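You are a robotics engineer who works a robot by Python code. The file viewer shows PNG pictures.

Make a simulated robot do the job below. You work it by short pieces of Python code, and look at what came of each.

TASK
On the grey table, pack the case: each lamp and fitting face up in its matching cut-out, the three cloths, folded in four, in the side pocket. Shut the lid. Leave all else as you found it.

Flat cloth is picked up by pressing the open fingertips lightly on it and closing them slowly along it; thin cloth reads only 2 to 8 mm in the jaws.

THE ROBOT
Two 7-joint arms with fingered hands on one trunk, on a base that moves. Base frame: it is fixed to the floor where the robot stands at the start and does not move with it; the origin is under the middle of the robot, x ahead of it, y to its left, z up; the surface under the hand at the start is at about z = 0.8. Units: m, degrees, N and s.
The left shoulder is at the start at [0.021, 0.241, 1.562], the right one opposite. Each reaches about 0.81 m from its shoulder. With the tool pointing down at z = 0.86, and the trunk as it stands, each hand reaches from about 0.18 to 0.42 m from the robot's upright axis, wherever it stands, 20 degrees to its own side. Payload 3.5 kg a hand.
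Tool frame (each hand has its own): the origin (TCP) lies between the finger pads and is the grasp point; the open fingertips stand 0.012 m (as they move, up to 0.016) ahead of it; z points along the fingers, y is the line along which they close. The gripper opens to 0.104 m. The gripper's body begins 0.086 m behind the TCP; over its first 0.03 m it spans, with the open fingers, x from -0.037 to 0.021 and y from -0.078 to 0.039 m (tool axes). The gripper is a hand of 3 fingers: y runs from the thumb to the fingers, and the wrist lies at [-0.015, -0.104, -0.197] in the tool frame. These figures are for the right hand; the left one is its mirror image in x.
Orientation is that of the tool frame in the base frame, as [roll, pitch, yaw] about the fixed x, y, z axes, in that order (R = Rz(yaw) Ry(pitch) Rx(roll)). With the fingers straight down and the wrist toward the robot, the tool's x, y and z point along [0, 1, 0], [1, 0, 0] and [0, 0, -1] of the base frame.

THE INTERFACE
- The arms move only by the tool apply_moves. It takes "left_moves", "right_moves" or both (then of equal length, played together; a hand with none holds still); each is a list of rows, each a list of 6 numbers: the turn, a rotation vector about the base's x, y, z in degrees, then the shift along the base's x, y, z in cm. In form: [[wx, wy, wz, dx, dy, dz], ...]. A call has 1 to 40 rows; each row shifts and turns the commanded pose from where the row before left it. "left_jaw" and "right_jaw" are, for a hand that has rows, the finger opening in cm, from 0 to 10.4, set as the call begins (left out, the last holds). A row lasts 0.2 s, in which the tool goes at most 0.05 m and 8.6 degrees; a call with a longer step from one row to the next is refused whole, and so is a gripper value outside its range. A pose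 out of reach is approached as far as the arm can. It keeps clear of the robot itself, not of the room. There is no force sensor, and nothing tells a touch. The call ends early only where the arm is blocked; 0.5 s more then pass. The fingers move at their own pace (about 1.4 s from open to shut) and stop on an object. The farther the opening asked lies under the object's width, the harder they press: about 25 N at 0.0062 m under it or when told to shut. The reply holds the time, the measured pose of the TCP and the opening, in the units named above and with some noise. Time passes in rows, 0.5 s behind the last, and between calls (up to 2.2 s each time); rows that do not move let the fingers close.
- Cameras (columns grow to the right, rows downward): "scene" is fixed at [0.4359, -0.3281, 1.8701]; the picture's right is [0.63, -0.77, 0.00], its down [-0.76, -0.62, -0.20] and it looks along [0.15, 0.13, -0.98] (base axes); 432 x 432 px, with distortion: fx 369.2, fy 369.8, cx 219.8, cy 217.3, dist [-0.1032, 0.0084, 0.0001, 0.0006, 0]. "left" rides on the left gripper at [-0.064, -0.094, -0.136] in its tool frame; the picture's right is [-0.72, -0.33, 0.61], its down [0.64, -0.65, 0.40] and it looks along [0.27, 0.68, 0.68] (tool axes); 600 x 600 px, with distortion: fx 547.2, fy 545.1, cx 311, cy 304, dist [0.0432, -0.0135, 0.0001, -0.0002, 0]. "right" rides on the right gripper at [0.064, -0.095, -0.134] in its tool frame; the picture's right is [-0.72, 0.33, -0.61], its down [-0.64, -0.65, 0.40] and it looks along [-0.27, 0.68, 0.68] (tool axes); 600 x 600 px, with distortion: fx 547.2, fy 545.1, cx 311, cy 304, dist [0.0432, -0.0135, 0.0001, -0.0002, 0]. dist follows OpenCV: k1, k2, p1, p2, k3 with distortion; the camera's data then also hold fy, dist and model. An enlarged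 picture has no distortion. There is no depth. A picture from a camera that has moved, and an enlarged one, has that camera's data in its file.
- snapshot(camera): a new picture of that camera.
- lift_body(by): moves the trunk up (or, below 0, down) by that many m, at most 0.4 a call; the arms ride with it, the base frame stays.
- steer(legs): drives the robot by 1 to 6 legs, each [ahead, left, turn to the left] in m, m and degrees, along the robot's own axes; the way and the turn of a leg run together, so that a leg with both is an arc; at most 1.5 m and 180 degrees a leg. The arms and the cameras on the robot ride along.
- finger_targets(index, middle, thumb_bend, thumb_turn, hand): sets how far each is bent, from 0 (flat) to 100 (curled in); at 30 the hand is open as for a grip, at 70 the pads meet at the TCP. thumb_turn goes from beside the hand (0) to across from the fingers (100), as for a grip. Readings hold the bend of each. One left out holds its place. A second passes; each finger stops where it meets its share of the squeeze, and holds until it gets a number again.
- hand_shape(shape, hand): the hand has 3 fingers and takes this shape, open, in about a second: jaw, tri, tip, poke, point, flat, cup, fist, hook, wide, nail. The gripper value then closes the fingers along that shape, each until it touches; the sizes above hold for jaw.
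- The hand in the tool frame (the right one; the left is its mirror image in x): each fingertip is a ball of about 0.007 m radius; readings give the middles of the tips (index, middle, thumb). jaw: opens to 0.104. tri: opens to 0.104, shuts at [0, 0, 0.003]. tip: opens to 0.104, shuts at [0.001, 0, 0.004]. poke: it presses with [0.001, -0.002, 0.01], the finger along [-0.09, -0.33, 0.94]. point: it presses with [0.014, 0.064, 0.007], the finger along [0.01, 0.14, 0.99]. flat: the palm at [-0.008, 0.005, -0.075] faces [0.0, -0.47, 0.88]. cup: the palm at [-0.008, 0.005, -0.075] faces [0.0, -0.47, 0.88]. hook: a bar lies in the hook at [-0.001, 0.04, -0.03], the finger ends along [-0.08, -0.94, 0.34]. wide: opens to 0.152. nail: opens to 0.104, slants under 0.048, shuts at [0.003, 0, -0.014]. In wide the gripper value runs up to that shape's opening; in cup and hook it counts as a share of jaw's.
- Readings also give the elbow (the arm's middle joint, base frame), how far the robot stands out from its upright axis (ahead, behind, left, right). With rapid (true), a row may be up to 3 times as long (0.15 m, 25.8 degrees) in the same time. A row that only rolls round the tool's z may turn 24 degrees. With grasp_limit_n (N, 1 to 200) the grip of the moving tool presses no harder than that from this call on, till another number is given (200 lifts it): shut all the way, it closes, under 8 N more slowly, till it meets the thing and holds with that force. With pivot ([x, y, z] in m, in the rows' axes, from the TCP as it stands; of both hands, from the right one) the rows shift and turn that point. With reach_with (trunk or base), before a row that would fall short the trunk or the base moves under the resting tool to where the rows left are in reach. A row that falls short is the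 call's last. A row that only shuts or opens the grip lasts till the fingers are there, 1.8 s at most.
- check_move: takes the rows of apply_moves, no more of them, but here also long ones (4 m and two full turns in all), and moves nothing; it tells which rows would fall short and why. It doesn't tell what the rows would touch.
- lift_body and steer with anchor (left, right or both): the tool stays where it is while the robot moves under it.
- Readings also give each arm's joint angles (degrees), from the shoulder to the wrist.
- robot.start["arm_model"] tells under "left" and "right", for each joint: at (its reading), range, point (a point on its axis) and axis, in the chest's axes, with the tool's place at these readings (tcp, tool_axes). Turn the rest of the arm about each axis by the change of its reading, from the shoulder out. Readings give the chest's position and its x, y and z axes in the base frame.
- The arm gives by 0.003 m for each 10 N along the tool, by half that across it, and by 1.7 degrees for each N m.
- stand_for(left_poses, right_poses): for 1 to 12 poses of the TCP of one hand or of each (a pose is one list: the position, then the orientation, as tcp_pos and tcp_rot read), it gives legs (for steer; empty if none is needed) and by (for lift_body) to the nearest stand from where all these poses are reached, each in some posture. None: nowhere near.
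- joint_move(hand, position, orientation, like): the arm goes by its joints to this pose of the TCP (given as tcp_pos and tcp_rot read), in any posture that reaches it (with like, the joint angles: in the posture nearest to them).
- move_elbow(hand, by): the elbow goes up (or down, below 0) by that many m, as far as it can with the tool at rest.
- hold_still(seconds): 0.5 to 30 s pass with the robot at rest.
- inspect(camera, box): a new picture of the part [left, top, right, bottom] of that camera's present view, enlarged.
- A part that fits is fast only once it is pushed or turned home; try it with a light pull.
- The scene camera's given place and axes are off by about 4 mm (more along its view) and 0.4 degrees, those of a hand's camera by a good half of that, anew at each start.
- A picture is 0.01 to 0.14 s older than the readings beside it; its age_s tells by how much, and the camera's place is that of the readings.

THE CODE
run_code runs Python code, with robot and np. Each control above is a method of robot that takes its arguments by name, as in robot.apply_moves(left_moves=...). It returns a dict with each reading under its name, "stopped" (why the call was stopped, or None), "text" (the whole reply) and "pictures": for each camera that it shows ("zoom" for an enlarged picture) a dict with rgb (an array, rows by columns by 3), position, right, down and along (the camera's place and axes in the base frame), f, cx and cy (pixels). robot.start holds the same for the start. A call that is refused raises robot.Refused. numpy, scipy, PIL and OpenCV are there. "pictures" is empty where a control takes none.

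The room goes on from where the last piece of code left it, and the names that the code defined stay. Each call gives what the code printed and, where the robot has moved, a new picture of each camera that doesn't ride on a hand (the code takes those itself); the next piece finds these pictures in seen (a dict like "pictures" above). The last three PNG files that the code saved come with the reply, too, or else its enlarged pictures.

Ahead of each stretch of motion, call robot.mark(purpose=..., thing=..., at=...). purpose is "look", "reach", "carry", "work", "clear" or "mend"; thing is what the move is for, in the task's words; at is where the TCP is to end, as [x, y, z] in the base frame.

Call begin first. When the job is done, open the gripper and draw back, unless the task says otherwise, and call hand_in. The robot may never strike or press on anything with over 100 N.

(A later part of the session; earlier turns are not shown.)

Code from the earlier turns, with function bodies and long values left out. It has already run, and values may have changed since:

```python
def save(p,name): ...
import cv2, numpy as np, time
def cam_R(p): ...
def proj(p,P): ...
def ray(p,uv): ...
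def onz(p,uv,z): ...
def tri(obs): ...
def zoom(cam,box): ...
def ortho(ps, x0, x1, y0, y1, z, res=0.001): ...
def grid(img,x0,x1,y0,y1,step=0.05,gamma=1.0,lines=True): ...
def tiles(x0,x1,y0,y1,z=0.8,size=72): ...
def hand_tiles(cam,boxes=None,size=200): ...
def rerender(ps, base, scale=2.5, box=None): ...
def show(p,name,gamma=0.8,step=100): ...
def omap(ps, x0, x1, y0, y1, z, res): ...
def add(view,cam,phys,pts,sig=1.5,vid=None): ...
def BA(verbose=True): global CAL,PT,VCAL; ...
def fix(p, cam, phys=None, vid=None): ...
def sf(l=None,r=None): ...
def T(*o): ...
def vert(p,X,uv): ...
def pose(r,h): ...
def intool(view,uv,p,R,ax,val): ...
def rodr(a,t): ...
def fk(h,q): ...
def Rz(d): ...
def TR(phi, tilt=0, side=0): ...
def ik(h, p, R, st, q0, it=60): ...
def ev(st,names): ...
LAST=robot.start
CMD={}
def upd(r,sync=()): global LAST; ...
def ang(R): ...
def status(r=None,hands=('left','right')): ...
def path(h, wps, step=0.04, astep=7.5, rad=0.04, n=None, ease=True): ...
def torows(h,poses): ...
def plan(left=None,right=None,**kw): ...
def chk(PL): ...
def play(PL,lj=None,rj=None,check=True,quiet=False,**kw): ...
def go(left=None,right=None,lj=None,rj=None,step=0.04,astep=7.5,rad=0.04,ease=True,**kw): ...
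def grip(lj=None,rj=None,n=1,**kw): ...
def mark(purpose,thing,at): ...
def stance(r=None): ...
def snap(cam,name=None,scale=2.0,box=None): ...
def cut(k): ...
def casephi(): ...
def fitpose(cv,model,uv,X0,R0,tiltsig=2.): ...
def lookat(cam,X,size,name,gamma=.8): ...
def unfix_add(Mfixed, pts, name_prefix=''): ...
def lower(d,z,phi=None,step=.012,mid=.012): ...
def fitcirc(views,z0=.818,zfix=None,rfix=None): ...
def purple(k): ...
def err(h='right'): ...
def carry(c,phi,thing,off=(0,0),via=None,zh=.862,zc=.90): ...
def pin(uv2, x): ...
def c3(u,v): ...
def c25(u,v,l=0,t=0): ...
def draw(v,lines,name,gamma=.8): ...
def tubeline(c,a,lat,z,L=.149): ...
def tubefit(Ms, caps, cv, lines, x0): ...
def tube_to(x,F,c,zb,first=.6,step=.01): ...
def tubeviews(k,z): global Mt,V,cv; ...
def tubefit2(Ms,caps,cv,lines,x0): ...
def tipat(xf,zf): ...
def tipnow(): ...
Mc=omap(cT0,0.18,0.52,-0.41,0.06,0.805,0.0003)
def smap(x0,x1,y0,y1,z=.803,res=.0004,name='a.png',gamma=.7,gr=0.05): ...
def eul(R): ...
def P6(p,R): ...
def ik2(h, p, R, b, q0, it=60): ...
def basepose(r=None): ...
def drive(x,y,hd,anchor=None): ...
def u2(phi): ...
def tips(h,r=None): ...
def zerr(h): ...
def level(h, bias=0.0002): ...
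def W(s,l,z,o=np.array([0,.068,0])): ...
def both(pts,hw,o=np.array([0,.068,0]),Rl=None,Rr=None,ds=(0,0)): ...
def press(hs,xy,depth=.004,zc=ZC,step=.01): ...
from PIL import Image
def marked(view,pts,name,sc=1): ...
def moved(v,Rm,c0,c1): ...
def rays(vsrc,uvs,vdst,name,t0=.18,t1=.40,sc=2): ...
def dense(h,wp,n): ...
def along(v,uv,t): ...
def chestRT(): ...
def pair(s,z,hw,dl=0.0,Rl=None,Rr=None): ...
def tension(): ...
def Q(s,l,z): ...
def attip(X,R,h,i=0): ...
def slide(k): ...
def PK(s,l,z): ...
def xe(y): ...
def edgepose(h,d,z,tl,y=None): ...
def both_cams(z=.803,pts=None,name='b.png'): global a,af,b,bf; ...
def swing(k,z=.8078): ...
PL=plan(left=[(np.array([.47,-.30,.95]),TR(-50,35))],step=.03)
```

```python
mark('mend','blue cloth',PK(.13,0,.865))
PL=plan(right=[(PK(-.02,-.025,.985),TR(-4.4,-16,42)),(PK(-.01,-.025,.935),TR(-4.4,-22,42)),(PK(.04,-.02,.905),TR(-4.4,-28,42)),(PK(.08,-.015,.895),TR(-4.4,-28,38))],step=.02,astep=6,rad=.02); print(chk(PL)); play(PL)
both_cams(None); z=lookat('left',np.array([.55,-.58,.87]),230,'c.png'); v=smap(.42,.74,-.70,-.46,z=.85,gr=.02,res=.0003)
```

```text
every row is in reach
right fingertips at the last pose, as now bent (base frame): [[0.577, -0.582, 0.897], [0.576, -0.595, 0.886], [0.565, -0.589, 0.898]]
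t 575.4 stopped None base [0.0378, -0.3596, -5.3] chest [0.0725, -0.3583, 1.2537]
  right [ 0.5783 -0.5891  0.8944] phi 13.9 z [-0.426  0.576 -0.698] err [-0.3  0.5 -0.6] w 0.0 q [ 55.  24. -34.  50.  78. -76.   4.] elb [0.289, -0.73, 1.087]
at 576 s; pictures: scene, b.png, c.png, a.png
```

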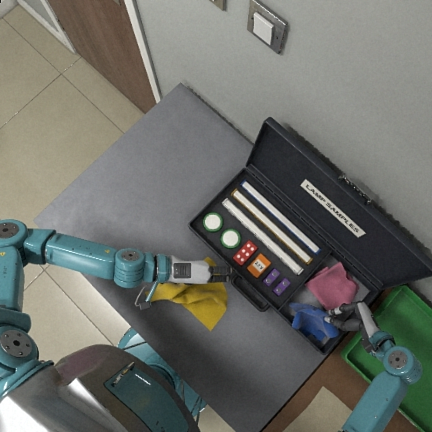

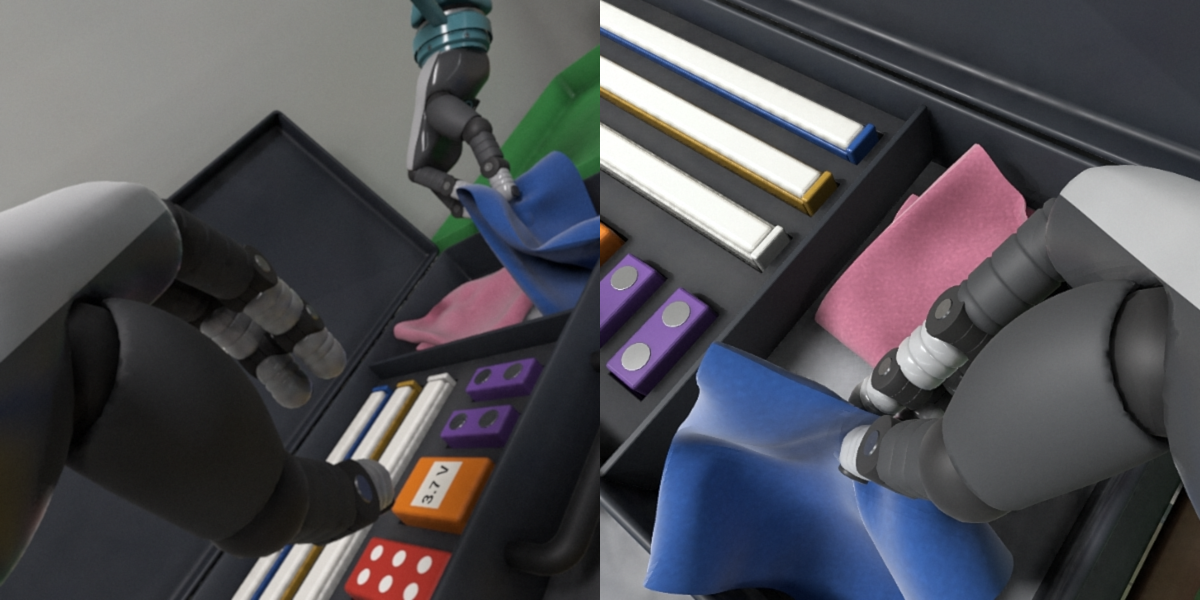

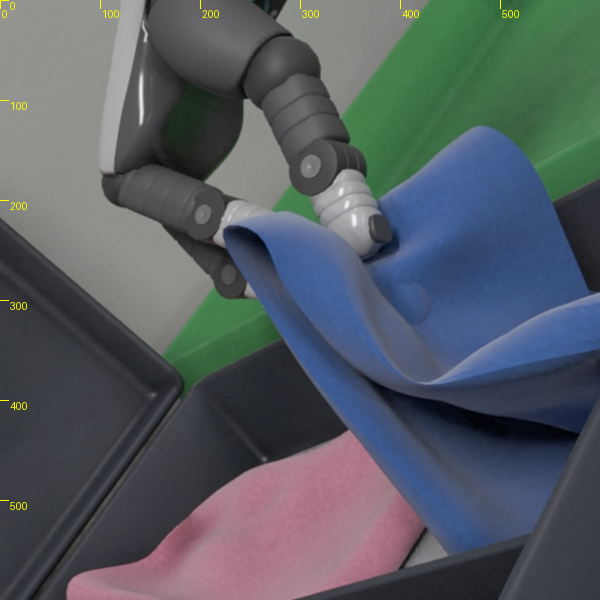

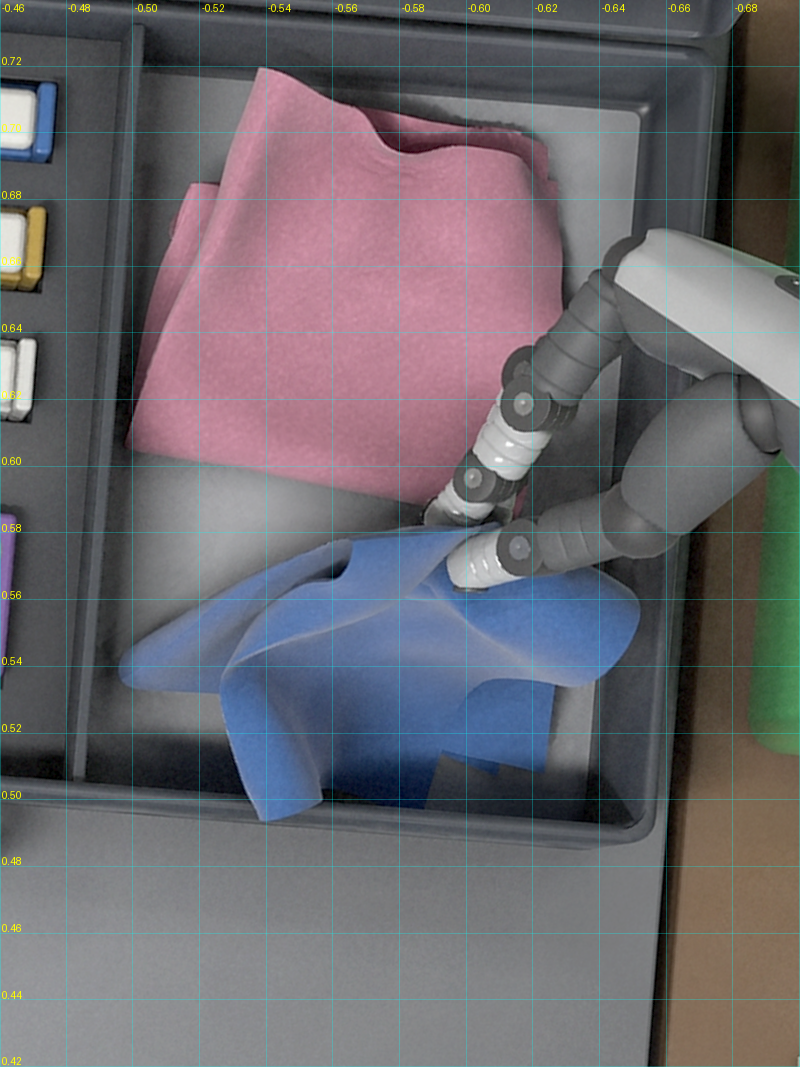

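```python
PL=plan(right=[(PK(.115,-.012,.878),TR(-4.4,-25,22)),(PK(.14,-.005,.857),TR(-4.4,-20,5))],step=.012,astep=5,rad=.02); print(chk(PL)); play(PL)
both_cams(None); z=lookat('left',np.array([.57,-.58,.85]),230,'c.png'); v=smap(.46,.74,-.70,-.46,z=.82,gr=.02,res=.0003)
```

```text
every row is in reach
right fingertips at the last pose, as now bent (base frame): [[0.638, -0.577, 0.855], [0.636, -0.593, 0.852], [0.625, -0.582, 0.858]]
t 578.1 stopped None base [0.0378, -0.3596, -5.3] chest [0.0726, -0.3581, 1.2537]
  right [ 0.6393 -0.5832  0.8562] phi -2.7 z [-0.338  0.109 -0.935] err [ 0.1  1.  -0.8] w 0.0 q [ 66.  12. -52.  40.  48. -68.  20.] elb [0.334, -0.663, 1.118]
at 578 s; pictures: scene, b.png, c.png, a.png
```

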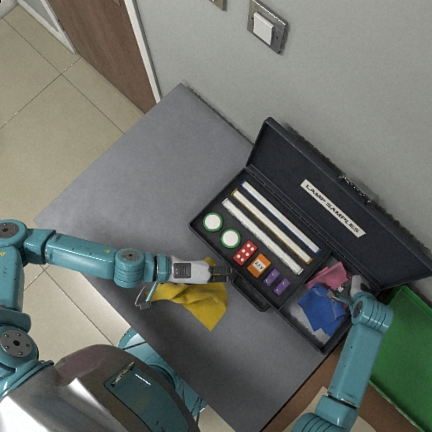

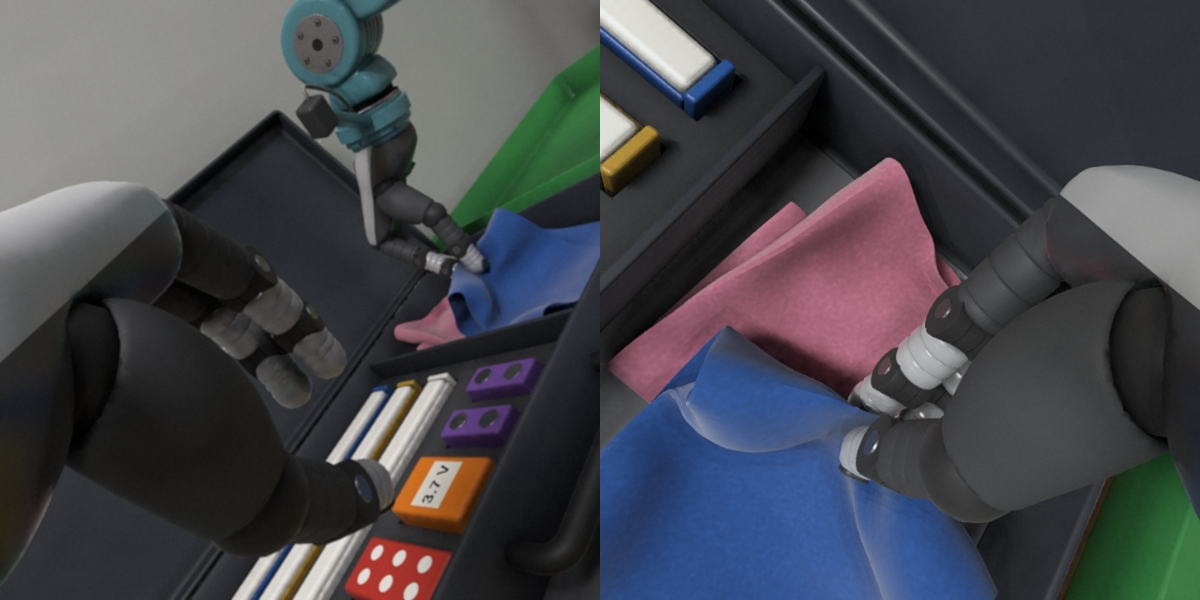

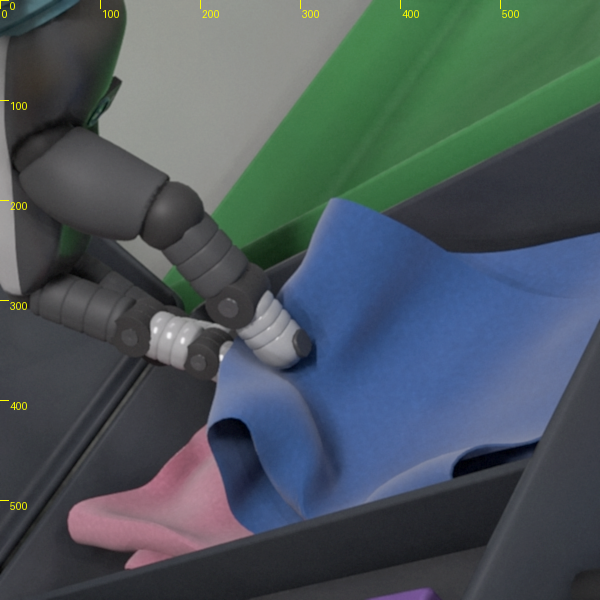

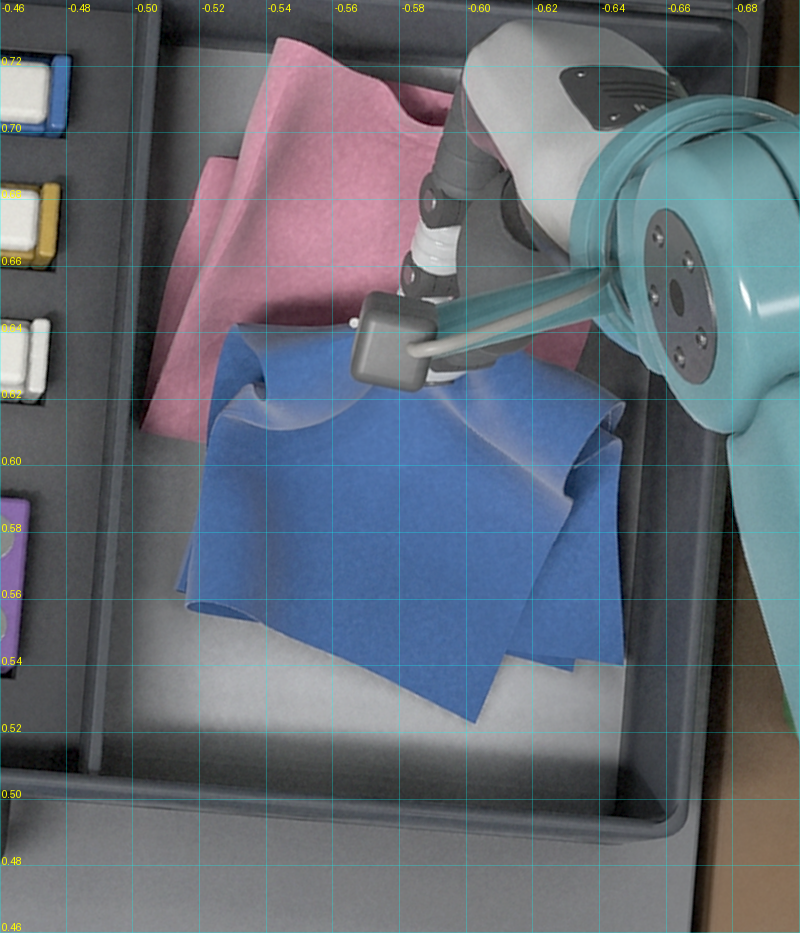

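```python
status()
both_cams(None,name='bc.png')
smap(0.15,0.85,-0.72,0.0,0.805,0.001,'sm.png',0.05)
```

```text
t 578.1 stopped None base [0.0378, -0.3596, -5.3] chest [0.0726, -0.3581, 1.2537]
  left [ 0.4698 -0.3004  0.9499] phi -49.9 z [ 0.368 -0.437 -0.821] err [-0.2 -0.4 -0.1] w 0.0314 q [ 24.  54. -53. 127.   8. -23.  41.] elb [0.215, 0.103, 1.074]
  right [ 0.6393 -0.5832  0.8562] phi -2.7 z [-0.338  0.109 -0.935] err [ 0.1  1.  -0.8] w 0.0 q [ 66.  12. -52.  40.  48. -68.  20.] elb [0.334, -0.663, 1.118]
at 578 s; pictures: bc.png, sm.png
```

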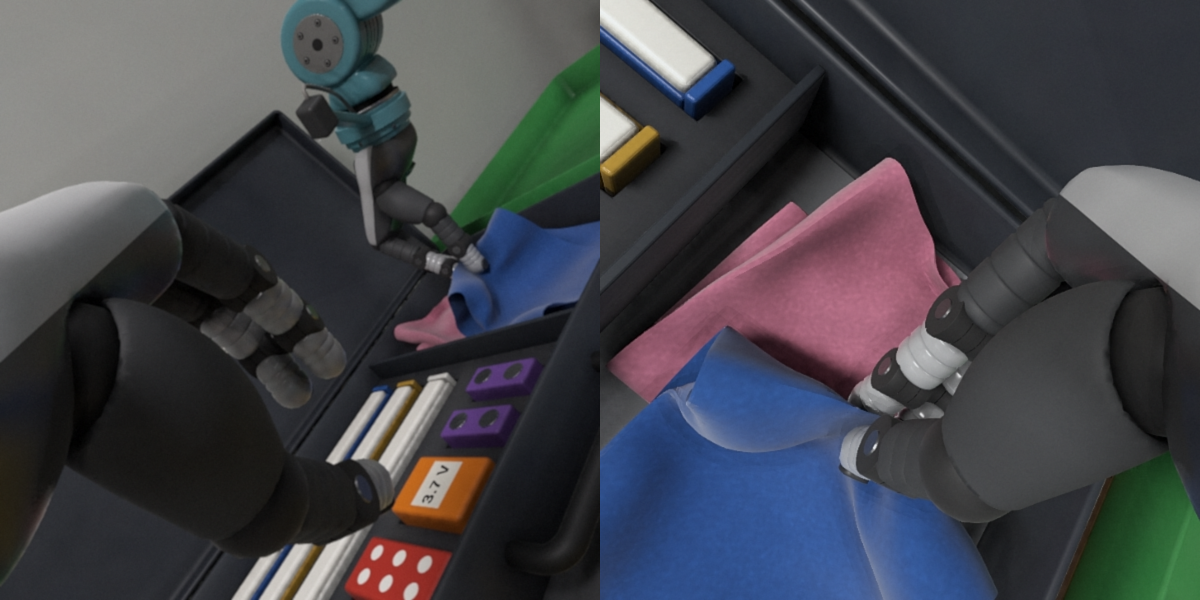

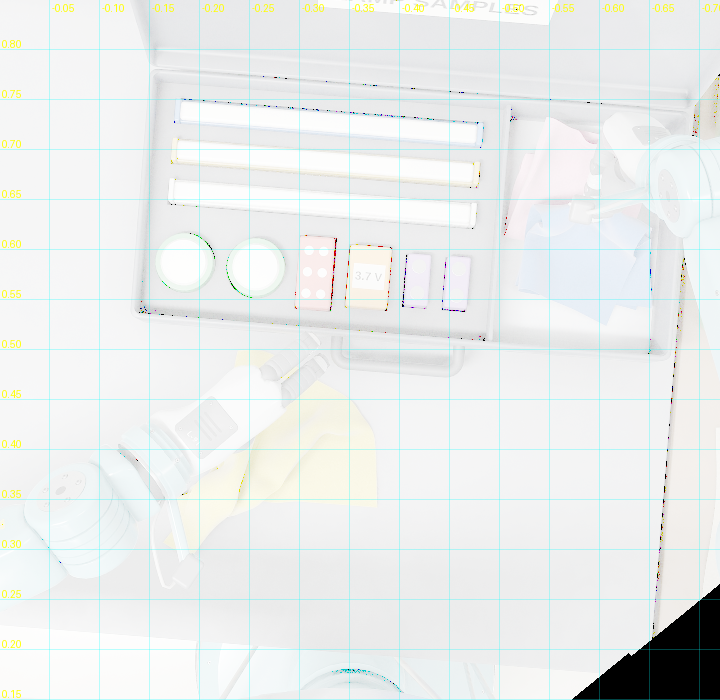

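```python
status()
M=smap(0.45,0.80,-0.72,-0.42,0.815,0.0004,'sm.png')
print(tips('right'))
```

```text
t 578.1 stopped None base [0.0378, -0.3596, -5.3] chest [0.0726, -0.3581, 1.2537]
  left [ 0.4698 -0.3004  0.9499] phi -49.9 z [ 0.368 -0.437 -0.821] err [-0.2 -0.4 -0.1] w 0.0314 q [ 24.  54. -53. 127.   8. -23.  41.] elb [0.215, 0.103, 1.074]
  right [ 0.6393 -0.5832  0.8562] phi -2.7 z [-0.338  0.109 -0.935] err [ 0.1  1.  -0.8] w 0.0 q [ 66.  12. -52.  40.  48. -68.  20.] elb [0.334, -0.663, 1.118]
[[ 0.638  -0.5763  0.8543]
 [ 0.6364 -0.5927  0.8515]
 [ 0.6246 -0.5825  0.8565]]
at 578 s; pictures: sm.png
```

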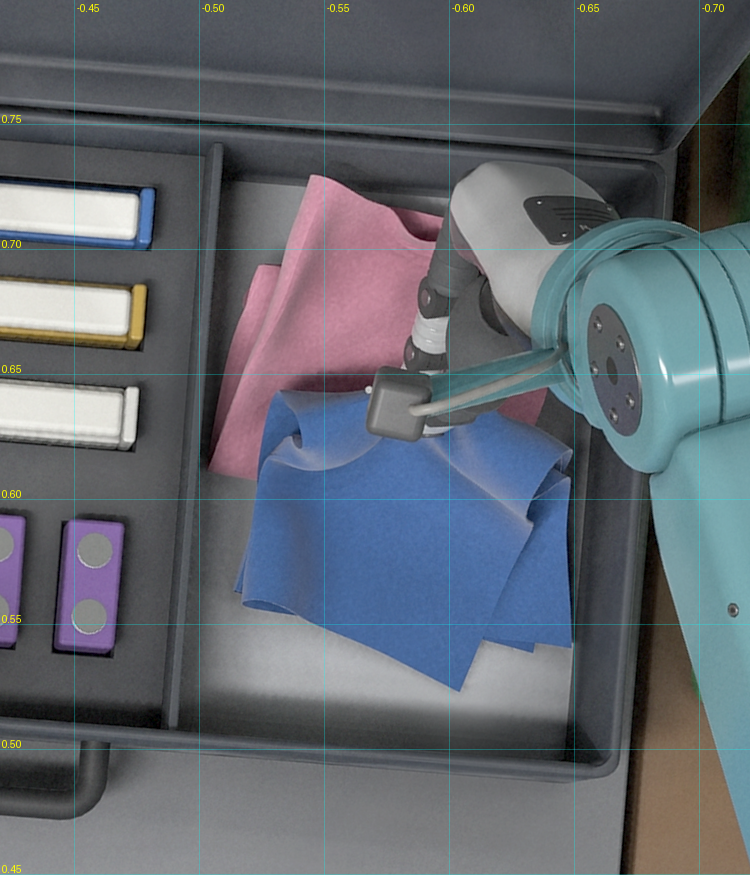

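```python
p,R=CMD['right']
f=np.array([*u2(-4.4)[:2],0]) if len(u2(-4.4))>=2 else None
p1=p+f*0.010+[0,0,-0.013]
mark('carry','blue cloth',p1)
go(right=[(p1,R)],step=.01,quiet=True)
p2=p1+f*0.014+[0,0,0.003]; p3=p2+f*.005+[0,0,0.045]
mark('clear','blue cloth',p3)
play({'right':dense('right',[(p2,R)],4)},rj=3.0,quiet=True)
go(right=[(p3,R)],step=.015)
both_cams(None,name='bc.png')
M=smap(0.45,0.80,-0.72,-0.42,0.815,0.0004,'sm.png')
```

```text
Traceback (most recent call last):
  File "code217", line 8, in <module>
    play({'right':dense('right',[(p2,R)],4)},rj=3.0,quiet=True)
    ~~~~^^^^^^^^^^^^^^^^^^^^^^^^^^^^^^^^^^^^^^^^^^^^^^^^^^^^^^^
  File "code11", line 57, in play
    if 'fall short' in t and 'would fall short' in t: raise RuntimeError(t)
                                                      ^^^^^^^^^^^^^^^^^^^^^
RuntimeError: right hand would fall short: row 3 (row 3: the arm is stretched; short by 0.005 m and 0.0 degrees; the last pose is in reach with the trunk moved by -0.1 m; with reach_with the robot looks for a place from which the rows are in reach)
right fingertips at the last pose, as now bent (base frame): [[0.662, -0.579, 0.845], [0.66, -0.595, 0.842], [0.649, -0.585, 0.848]]
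at 579 s; pictures: scene
```

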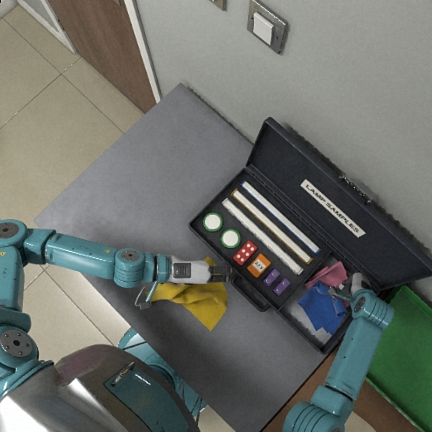

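```python
status(hands=('right',)) if False else None
p,R=CMD['right']; print(p,tips('right'))
R2=TR(-4.4,-14,5); R3=TR(-4.4,-8,5)
p2=p+f*0.012+[0,0,0.003]; p3=p2+f*.005+[0,0,0.045]
PL={'right':dense('right',[(p2,R2)],4)}; print(chk(PL))
mark('clear','blue cloth',p3)
play(PL,rj=3.0,quiet=True)
go(right=[(p3,R3)],step=.015)
both_cams(None,name='bc.png')
M=smap(0.45,0.80,-0.72,-0.42,0.815,0.0004,'sm.png')
```

```text
[ 0.6492 -0.585   0.844 ] [[ 0.6475 -0.5772  0.8416]
 [ 0.6459 -0.5936  0.8388]
 [ 0.6341 -0.5834  0.8438]]
every row is in reach
right fingertips at the last pose, as now bent (base frame): [[0.66, -0.579, 0.845], [0.659, -0.595, 0.842], [0.647, -0.585, 0.846]]
t 581.9 stopped None base [0.0378, -0.3596, -5.3] chest [0.0728, -0.3583, 1.2527]
  right [ 0.6661 -0.5863  0.8914] phi -3.6 z [-0.131  0.095 -0.987] err [-0.  -0.  -0.6] w 0.0304 q [ 64.  19. -55.  56.  43. -63.  30.] elb [0.321, -0.698, 1.112]
at 582 s; pictures: scene, bc.png, sm.png
```

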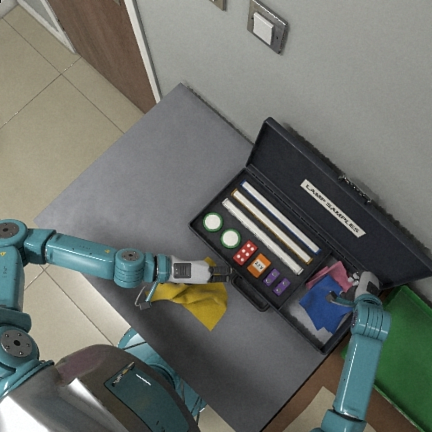

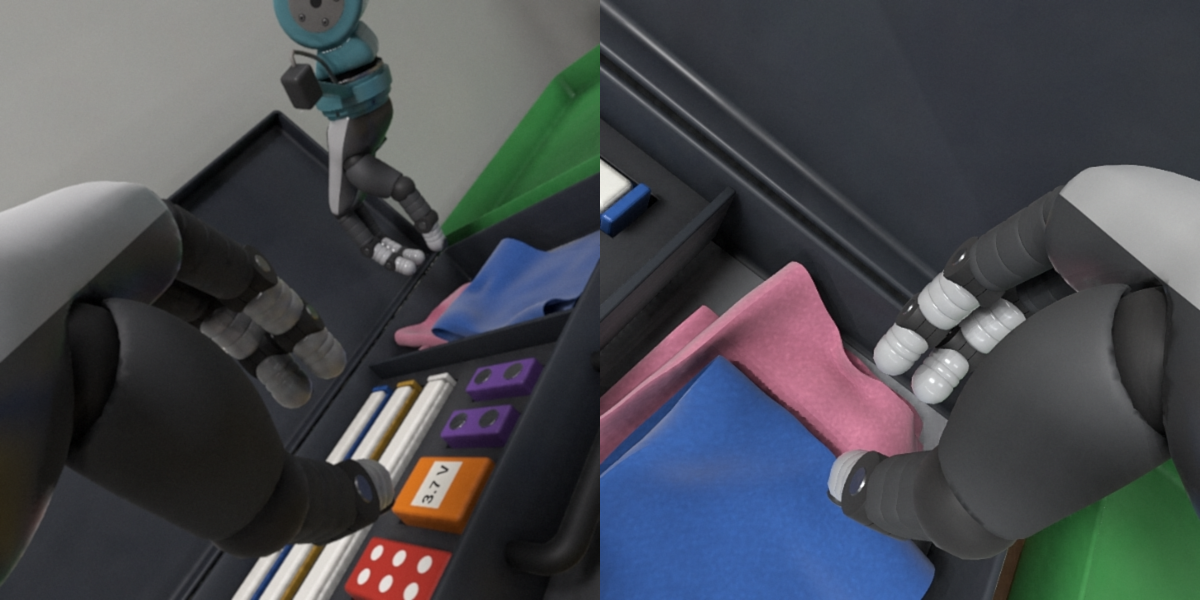

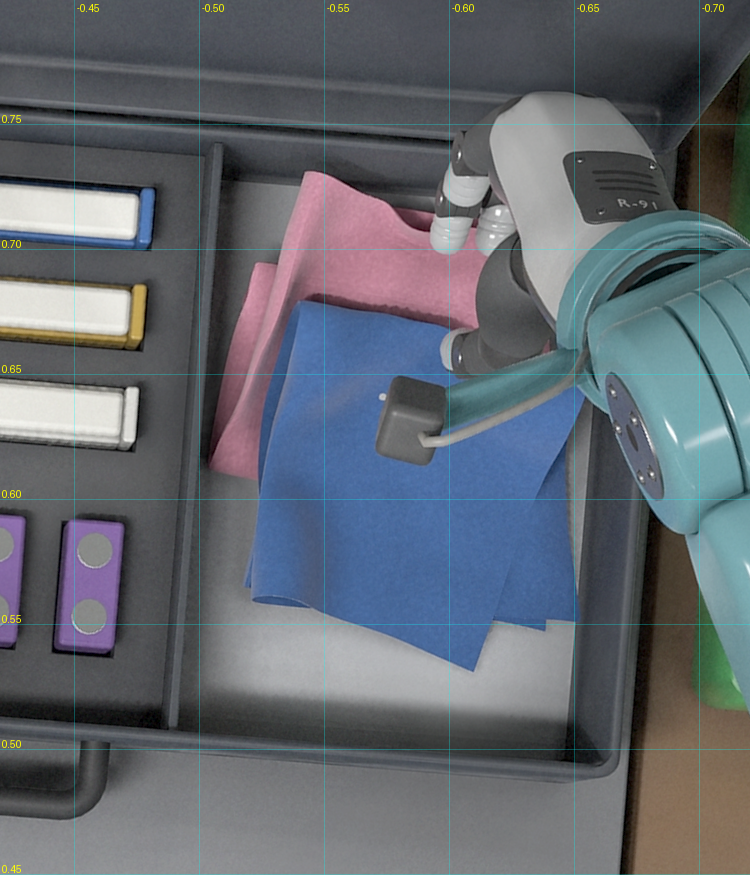

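```python
zl=lookat('left',[0.66,-0.58,0.83],260,'zl.png')
zr=snap('right','zr.png',scale=1.5)
zs=lookat('scene',[0.63,-0.58,0.83],130,'zs.png')
```

```text
at 582 s; pictures: zl.png, zr.png, zs.png
```

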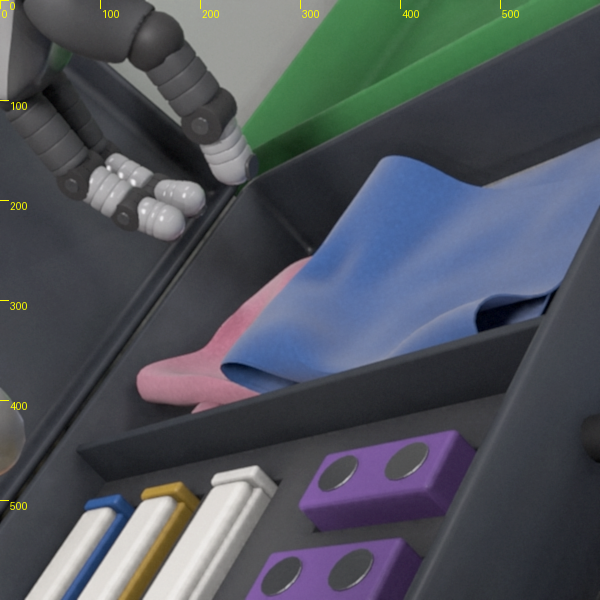

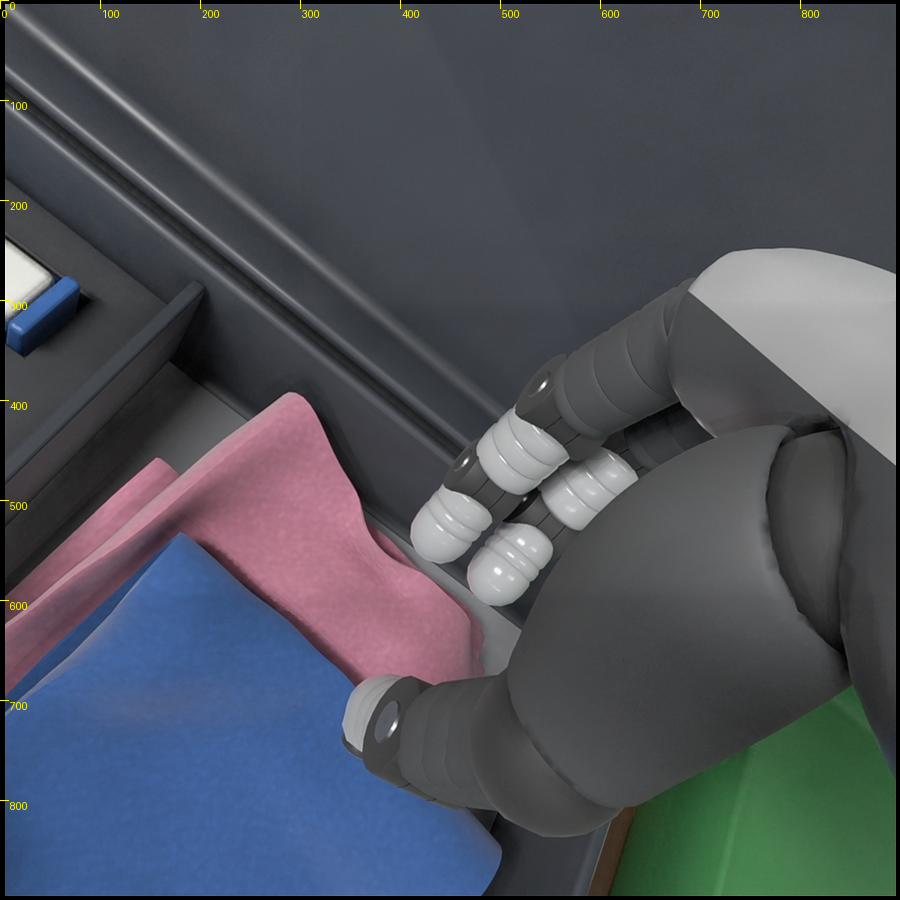

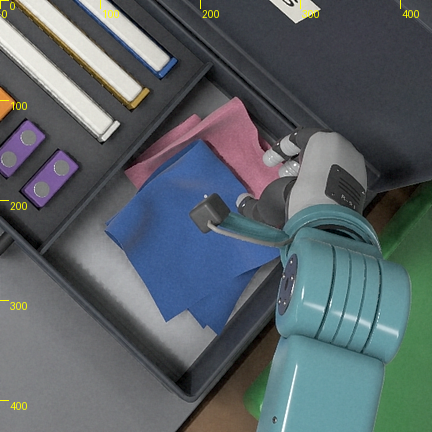

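```python
zlf=fix(zl,'left'); zrf=fix(zr,'right'); zsf=fix(zs,'scene')
print('pink corner',T((zlf,(139,378)),(zrf,(293,395)),(zsf,(236,97))))
print('blue far-left',T((zlf,(223,366)),(zrf,(181,534)),(zsf,(203,138))))
print('blue far-right',T((zlf,(388,157)),(zrf,(500,852))))
```

```text
pink corner (array([ 0.7216, -0.539 ,  0.845 ]), array([1.8, 0.8, 2.4]))
blue far-left (array([ 0.675 , -0.5368,  0.8376]), array([1.3, 1. , 1.5]))
blue far-right (array([ 0.6428, -0.6513,  0.8382]), array([3.5, 3.5]))
at 582 s; pictures: none, as the robot has not moved
```

```python
Rs=TR(-4.4,-16,0)
mid=np.array([-0.011,0.007,0.004])
def atmid(X,R=Rs): return np.array(X)-R@mid
pA=atmid([0.5435,-0.603,0.835])
mark('mend','blue cloth',atmid([0.537,-0.629,0.8115]))
go(right=[(CMD['right'][0]+[-0.06,-0.005,-0.005],TR(-4.4,-14,2)),(pA+[0.005,0,0.025],Rs),(pA,Rs)],rj=0,step=.025,rad=.03)
print(tips('right'))
both_cams(0.806,name='bc.png')
```

```text
t 584.1 stopped None base [0.0378, -0.3596, -5.3] chest [0.0726, -0.3583, 1.2532]
  right [ 0.5386 -0.5907  0.8399] phi -4.4 z [-0.276  0.025 -0.961] err [-0.1  0.9 -0.9] w 0.0 q [ 50.  32. -58.  86.  39. -75.  44.] elb [0.258, -0.756, 1.072]
[[ 0.5404 -0.5862  0.8352]
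 [ 0.5376 -0.6008  0.8369]
 [ 0.5332 -0.5912  0.8396]]
at 584 s; pictures: scene, bc.png
```

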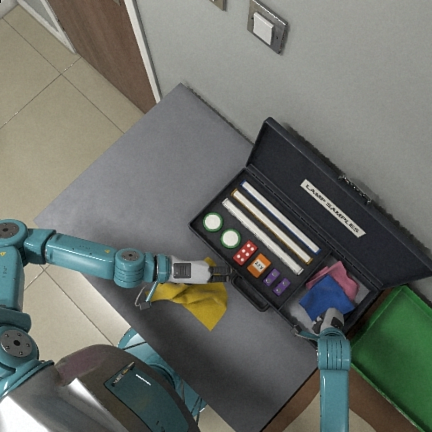

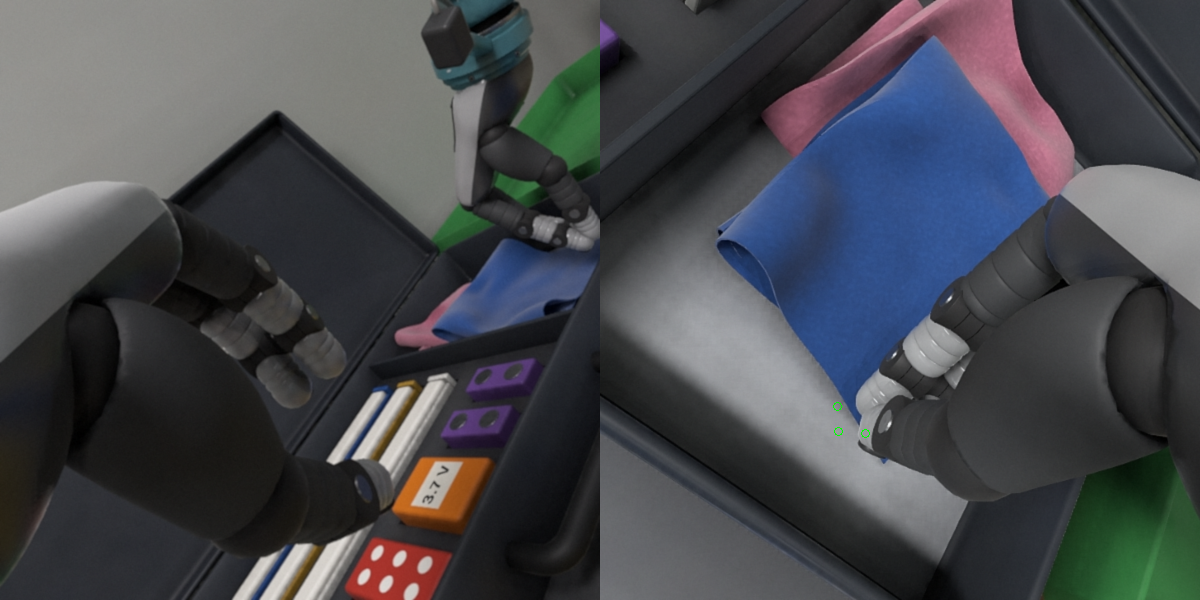

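```python
Rs=TR(-4.4,-16,9)
mid=np.array(LAST['right_fingertips'])[1]; print(LAST['right_fingertips'])
def atmid(X,R=Rs): return np.array(X)-R@mid
e=pose(LAST,'right')[0]-CMD['right'][0]
go(right=[(atmid([0.5445,-0.603,0.818])-e,Rs),(atmid([0.5445,-0.603,0.8115])-e,Rs)],step=.008,rad=.003)
print(tips('right'))
both_cams(0.806,name='bc.png')
```

```text
[[0.0046, 0.0027, 0.0041], [-0.0102, 0.0006, 0.0029], [-0.0009, -0.005, 0.0018]]
t 585.6 stopped None base [0.0378, -0.3596, -5.3] chest [0.0725, -0.3584, 1.2531]
  right [ 0.5462 -0.5947  0.8177] phi -1.9 z [-0.263  0.169 -0.95 ] err [ 0.6 -0.4  0.8] w 0.0 q [ 47.  33. -55.  80.  46. -65.  38.] elb [0.246, -0.76, 1.064]
[[ 0.5476 -0.5888  0.8144]
 [ 0.5442 -0.6048  0.8128]
 [ 0.5408 -0.5951  0.8172]]
at 586 s; pictures: scene, bc.png
```

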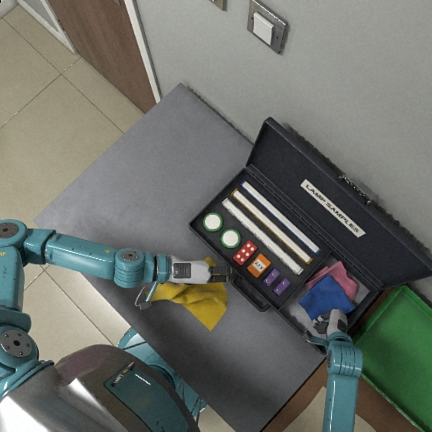

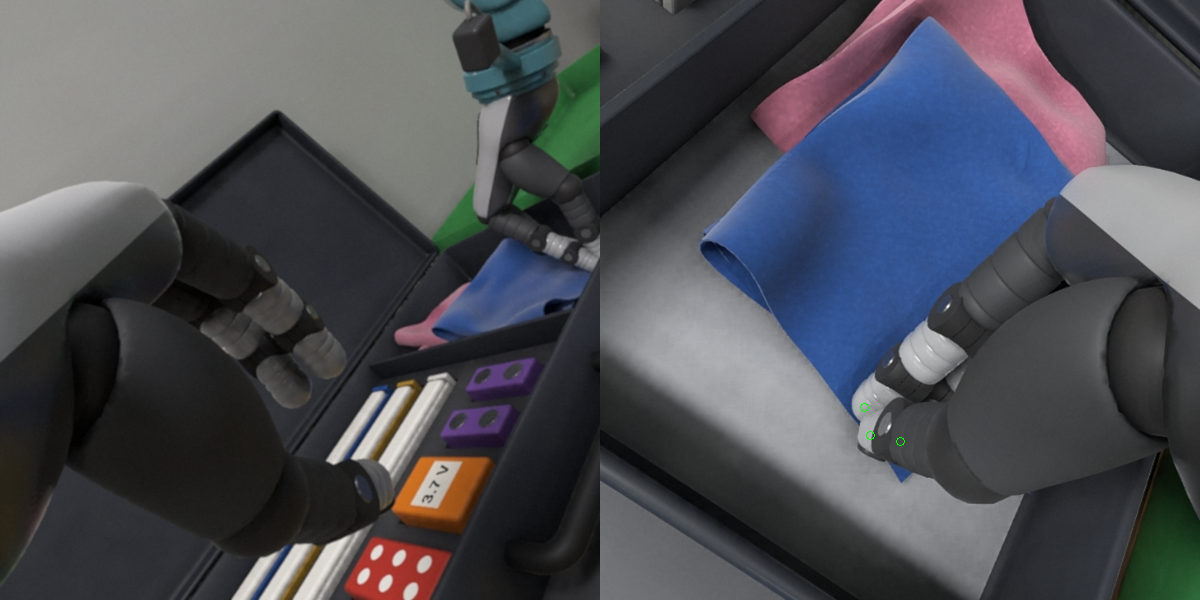

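```python
p,R=CMD['right']
go(right=[(p+[-0.005,-0.025,0],R)],step=.008,quiet=True); print(tips('right'))
p=CMD['right'][0]
mark('clear','blue cloth',p+[0.0,0.012,0.06])
go(right=[(p+[0,0,0.02],R),(p+[0.0,0.012,0.06],TR(-4.4,-10,4))],step=.02,rad=.01)
both_cams(None,name='bc.png')
```

```text
[[ 0.5415 -0.6109  0.8142]
 [ 0.5387 -0.6277  0.8137]
 [ 0.5359 -0.6176  0.817 ]]
t 591.5 stopped None base [0.0378, -0.3596, -5.3] chest [0.0728, -0.3582, 1.2531]
  right [ 0.5411 -0.607   0.8756] phi -3.8 z [-0.168  0.084 -0.982] err [ 0.5  0.3 -1.3] w 0.0 q [ 48.  38. -54.  95.  39. -73.  45.] elb [0.236, -0.785, 1.079]
at 592 s; pictures: scene, bc.png
```

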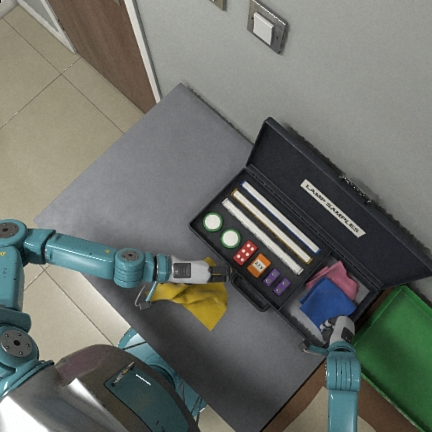

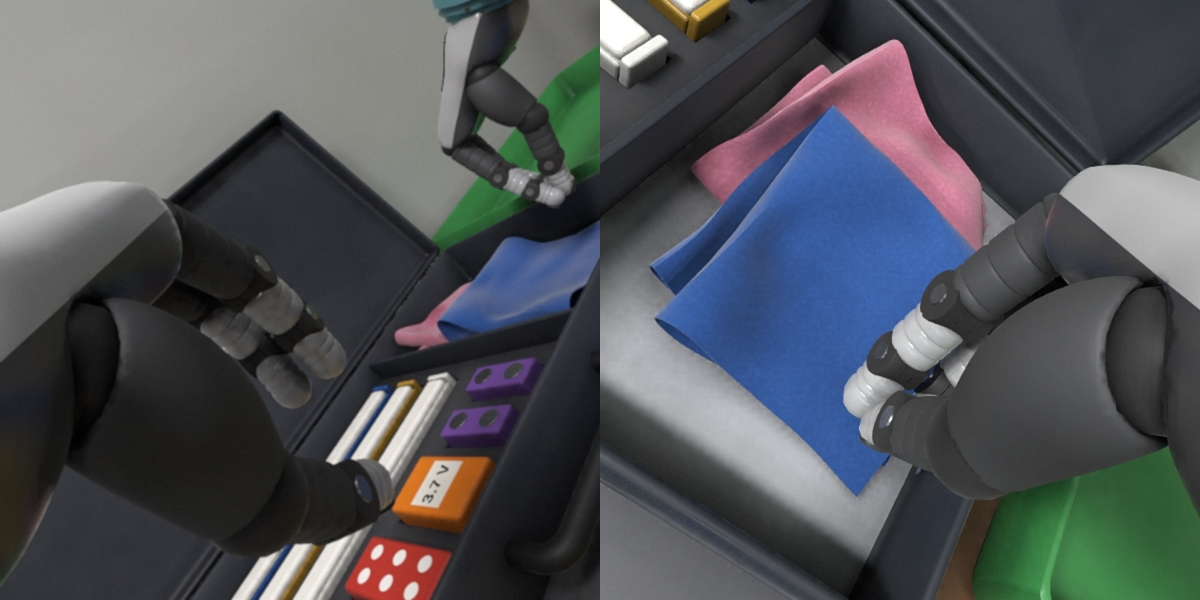

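```python
M=smap(0.17,0.57,-0.47,-0.05,0.805,0.0005,'sm.png')
M2=smap(0.45,0.80,-0.72,-0.42,0.815,0.0005,'sm2.png')
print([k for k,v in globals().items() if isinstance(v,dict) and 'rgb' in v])
```

```text
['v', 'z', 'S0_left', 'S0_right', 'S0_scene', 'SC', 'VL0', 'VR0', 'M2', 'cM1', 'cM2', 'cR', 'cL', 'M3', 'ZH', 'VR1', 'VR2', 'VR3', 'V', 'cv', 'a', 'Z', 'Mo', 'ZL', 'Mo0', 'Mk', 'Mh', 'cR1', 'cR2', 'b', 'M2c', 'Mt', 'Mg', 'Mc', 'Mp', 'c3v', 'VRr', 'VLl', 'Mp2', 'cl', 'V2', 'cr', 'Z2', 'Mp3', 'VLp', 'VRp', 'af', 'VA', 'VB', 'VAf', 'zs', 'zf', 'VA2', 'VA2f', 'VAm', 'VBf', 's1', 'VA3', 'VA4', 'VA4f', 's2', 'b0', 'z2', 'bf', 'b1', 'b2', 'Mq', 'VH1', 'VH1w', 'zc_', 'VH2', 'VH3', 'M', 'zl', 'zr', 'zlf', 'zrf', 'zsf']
at 592 s; pictures: sm.png, sm2.png
```

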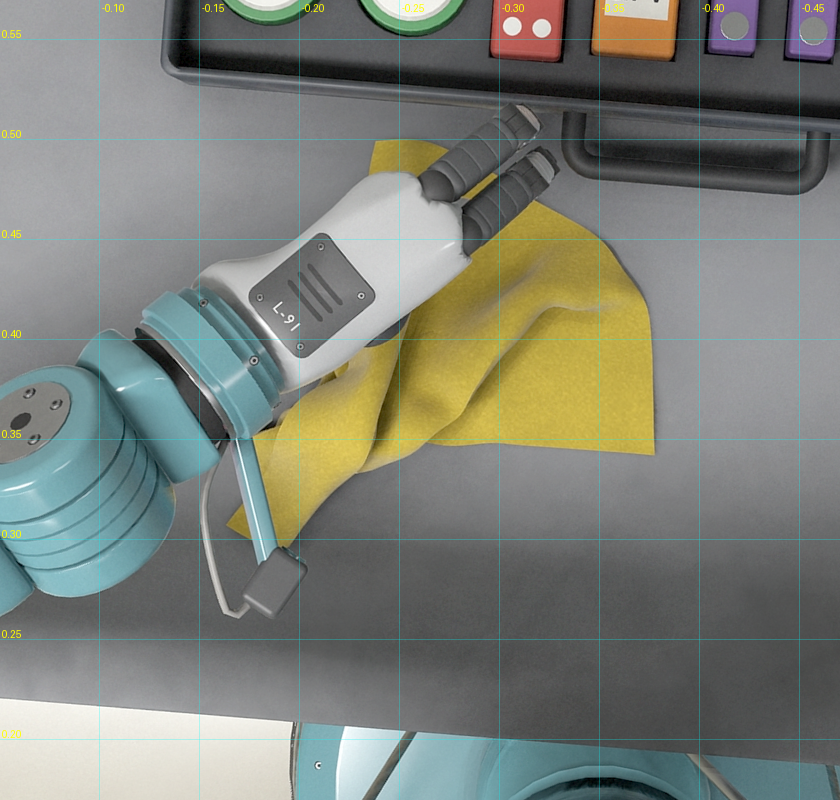

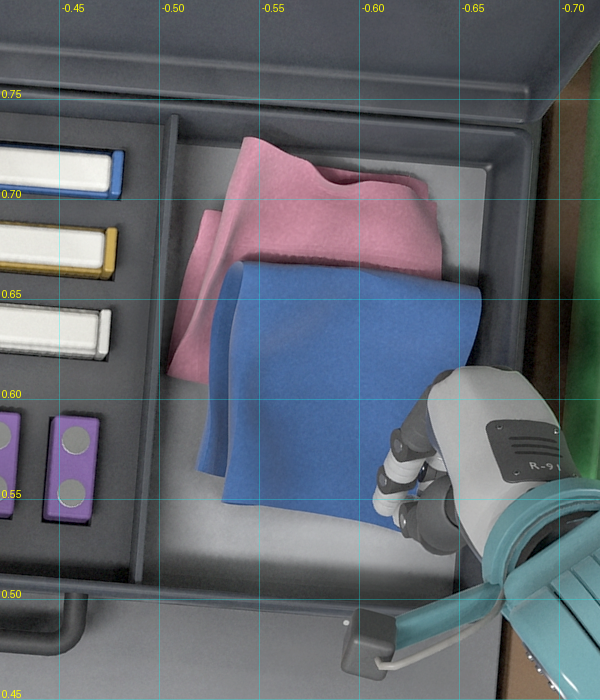

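```python
for k in ['Mo','Mo0','Mk','Mh','Mt','Mg','Mc','Mp','Mp2','Mp3','Mq','M3','SC','Z','Z2','s1','s2']:
    v=globals()[k]; rgb=np.asarray(v['rgb']).astype(float)
    yel=((rgb[...,0]>1.6*rgb[...,2]+20)&(rgb[...,1]>1.4*rgb[...,2]+15)&(rgb[...,1]>.72*rgb[...,0])&(rgb[...,1]<rgb[...,0])).sum()
    print(k,rgb.shape,yel,[kk for kk in v if kk!='rgb'][:8])
```

```text
Mo (600, 600, 3) 58563 ['position', 'right', 'down', 'along', 'f', 'cx', 'cy']
Mo0 (600, 600, 3) 49989 ['position', 'right', 'down', 'along', 'f', 'cx', 'cy']
Mk (700, 800, 3) 0 ['position', 'right', 'down', 'along', 'f', 'cx', 'cy']
Mh (1000, 900, 3) 0 ['position', 'right', 'down', 'along', 'f', 'cx', 'cy']
Mt (480, 1520, 3) 13300 ['position', 'right', 'down', 'along', 'f', 'cx', 'cy']
Mg (1000, 457, 3) 6186 ['position', 'right', 'down', 'along', 'f', 'cx', 'cy']
Mc (1133, 1567, 3) 246243 ['position', 'right', 'down', 'along', 'f', 'cx', 'cy']
Mp (850, 650, 3) 1347 ['position', 'right', 'down', 'along', 'f', 'cx', 'cy']
Mp2 (567, 800, 3) 0 ['position', 'right', 'down', 'along', 'f', 'cx', 'cy']
Mp3 (575, 900, 3) 96 ['position', 'right', 'down', 'along', 'f', 'cx', 'cy']
Mq (850, 650, 3) 1558 ['position', 'right', 'down', 'along', 'f', 'cx', 'cy']
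M3 (800, 733, 3) 0 ['position', 'right', 'down', 'along', 'f', 'cx', 'cy']
SC (432, 432, 3) 3299 ['position', 'right', 'down', 'along', 'f', 'cx', 'cy', 'fy']
Z (432, 432, 3) 0 ['position', 'right', 'down', 'along', 'f', 'cx', 'cy', 'age_s']
Z2 (864, 864, 3) 0 ['position', 'right', 'down', 'along', 'f', 'cx', 'cy']
s1 (600, 600, 3) 0 ['position', 'right', 'down', 'along', 'f', 'cx', 'cy', 'fy']
s2 (600, 600, 3) 0 ['position', 'right', 'down', 'along', 'f', 'cx', 'cy', 'fy']
at 592 s; pictures: none, as the robot has not moved
```

```python
v=Mc; print({k:v[k] for k in v if k!='rgb'})
c1=proj(v,np.array([0.53,-0.12,0.803])); c2=proj(v,np.array([0.26,-0.42,0.803])); print(c1,c2)
im=np.asarray(v['rgb'])[int(max(0,c1[1])):int(c2[1]),int(max(0,c1[0])):int(c2[0])]
im=(255*(im/255.)**.8).astype(np.uint8)
Image.fromarray(im).resize((1000,900),Image.LANCZOS).save('y.png')
```

```text
{'position': array([ 0.4352, -0.3282,  1.8749]), 'right': array([ 0., -1.,  0.]), 'down': array([-1.,  0.,  0.]), 'along': array([ 0.,  0., -1.]), 'f': np.float64(3566.442510747924), 'cx': np.float64(1293.4889694083438), 'cy': np.float64(282.02643131595613)}
[600.7948 -33.244 ] [1598.929   865.0768]
at 592 s; pictures: y.png
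```

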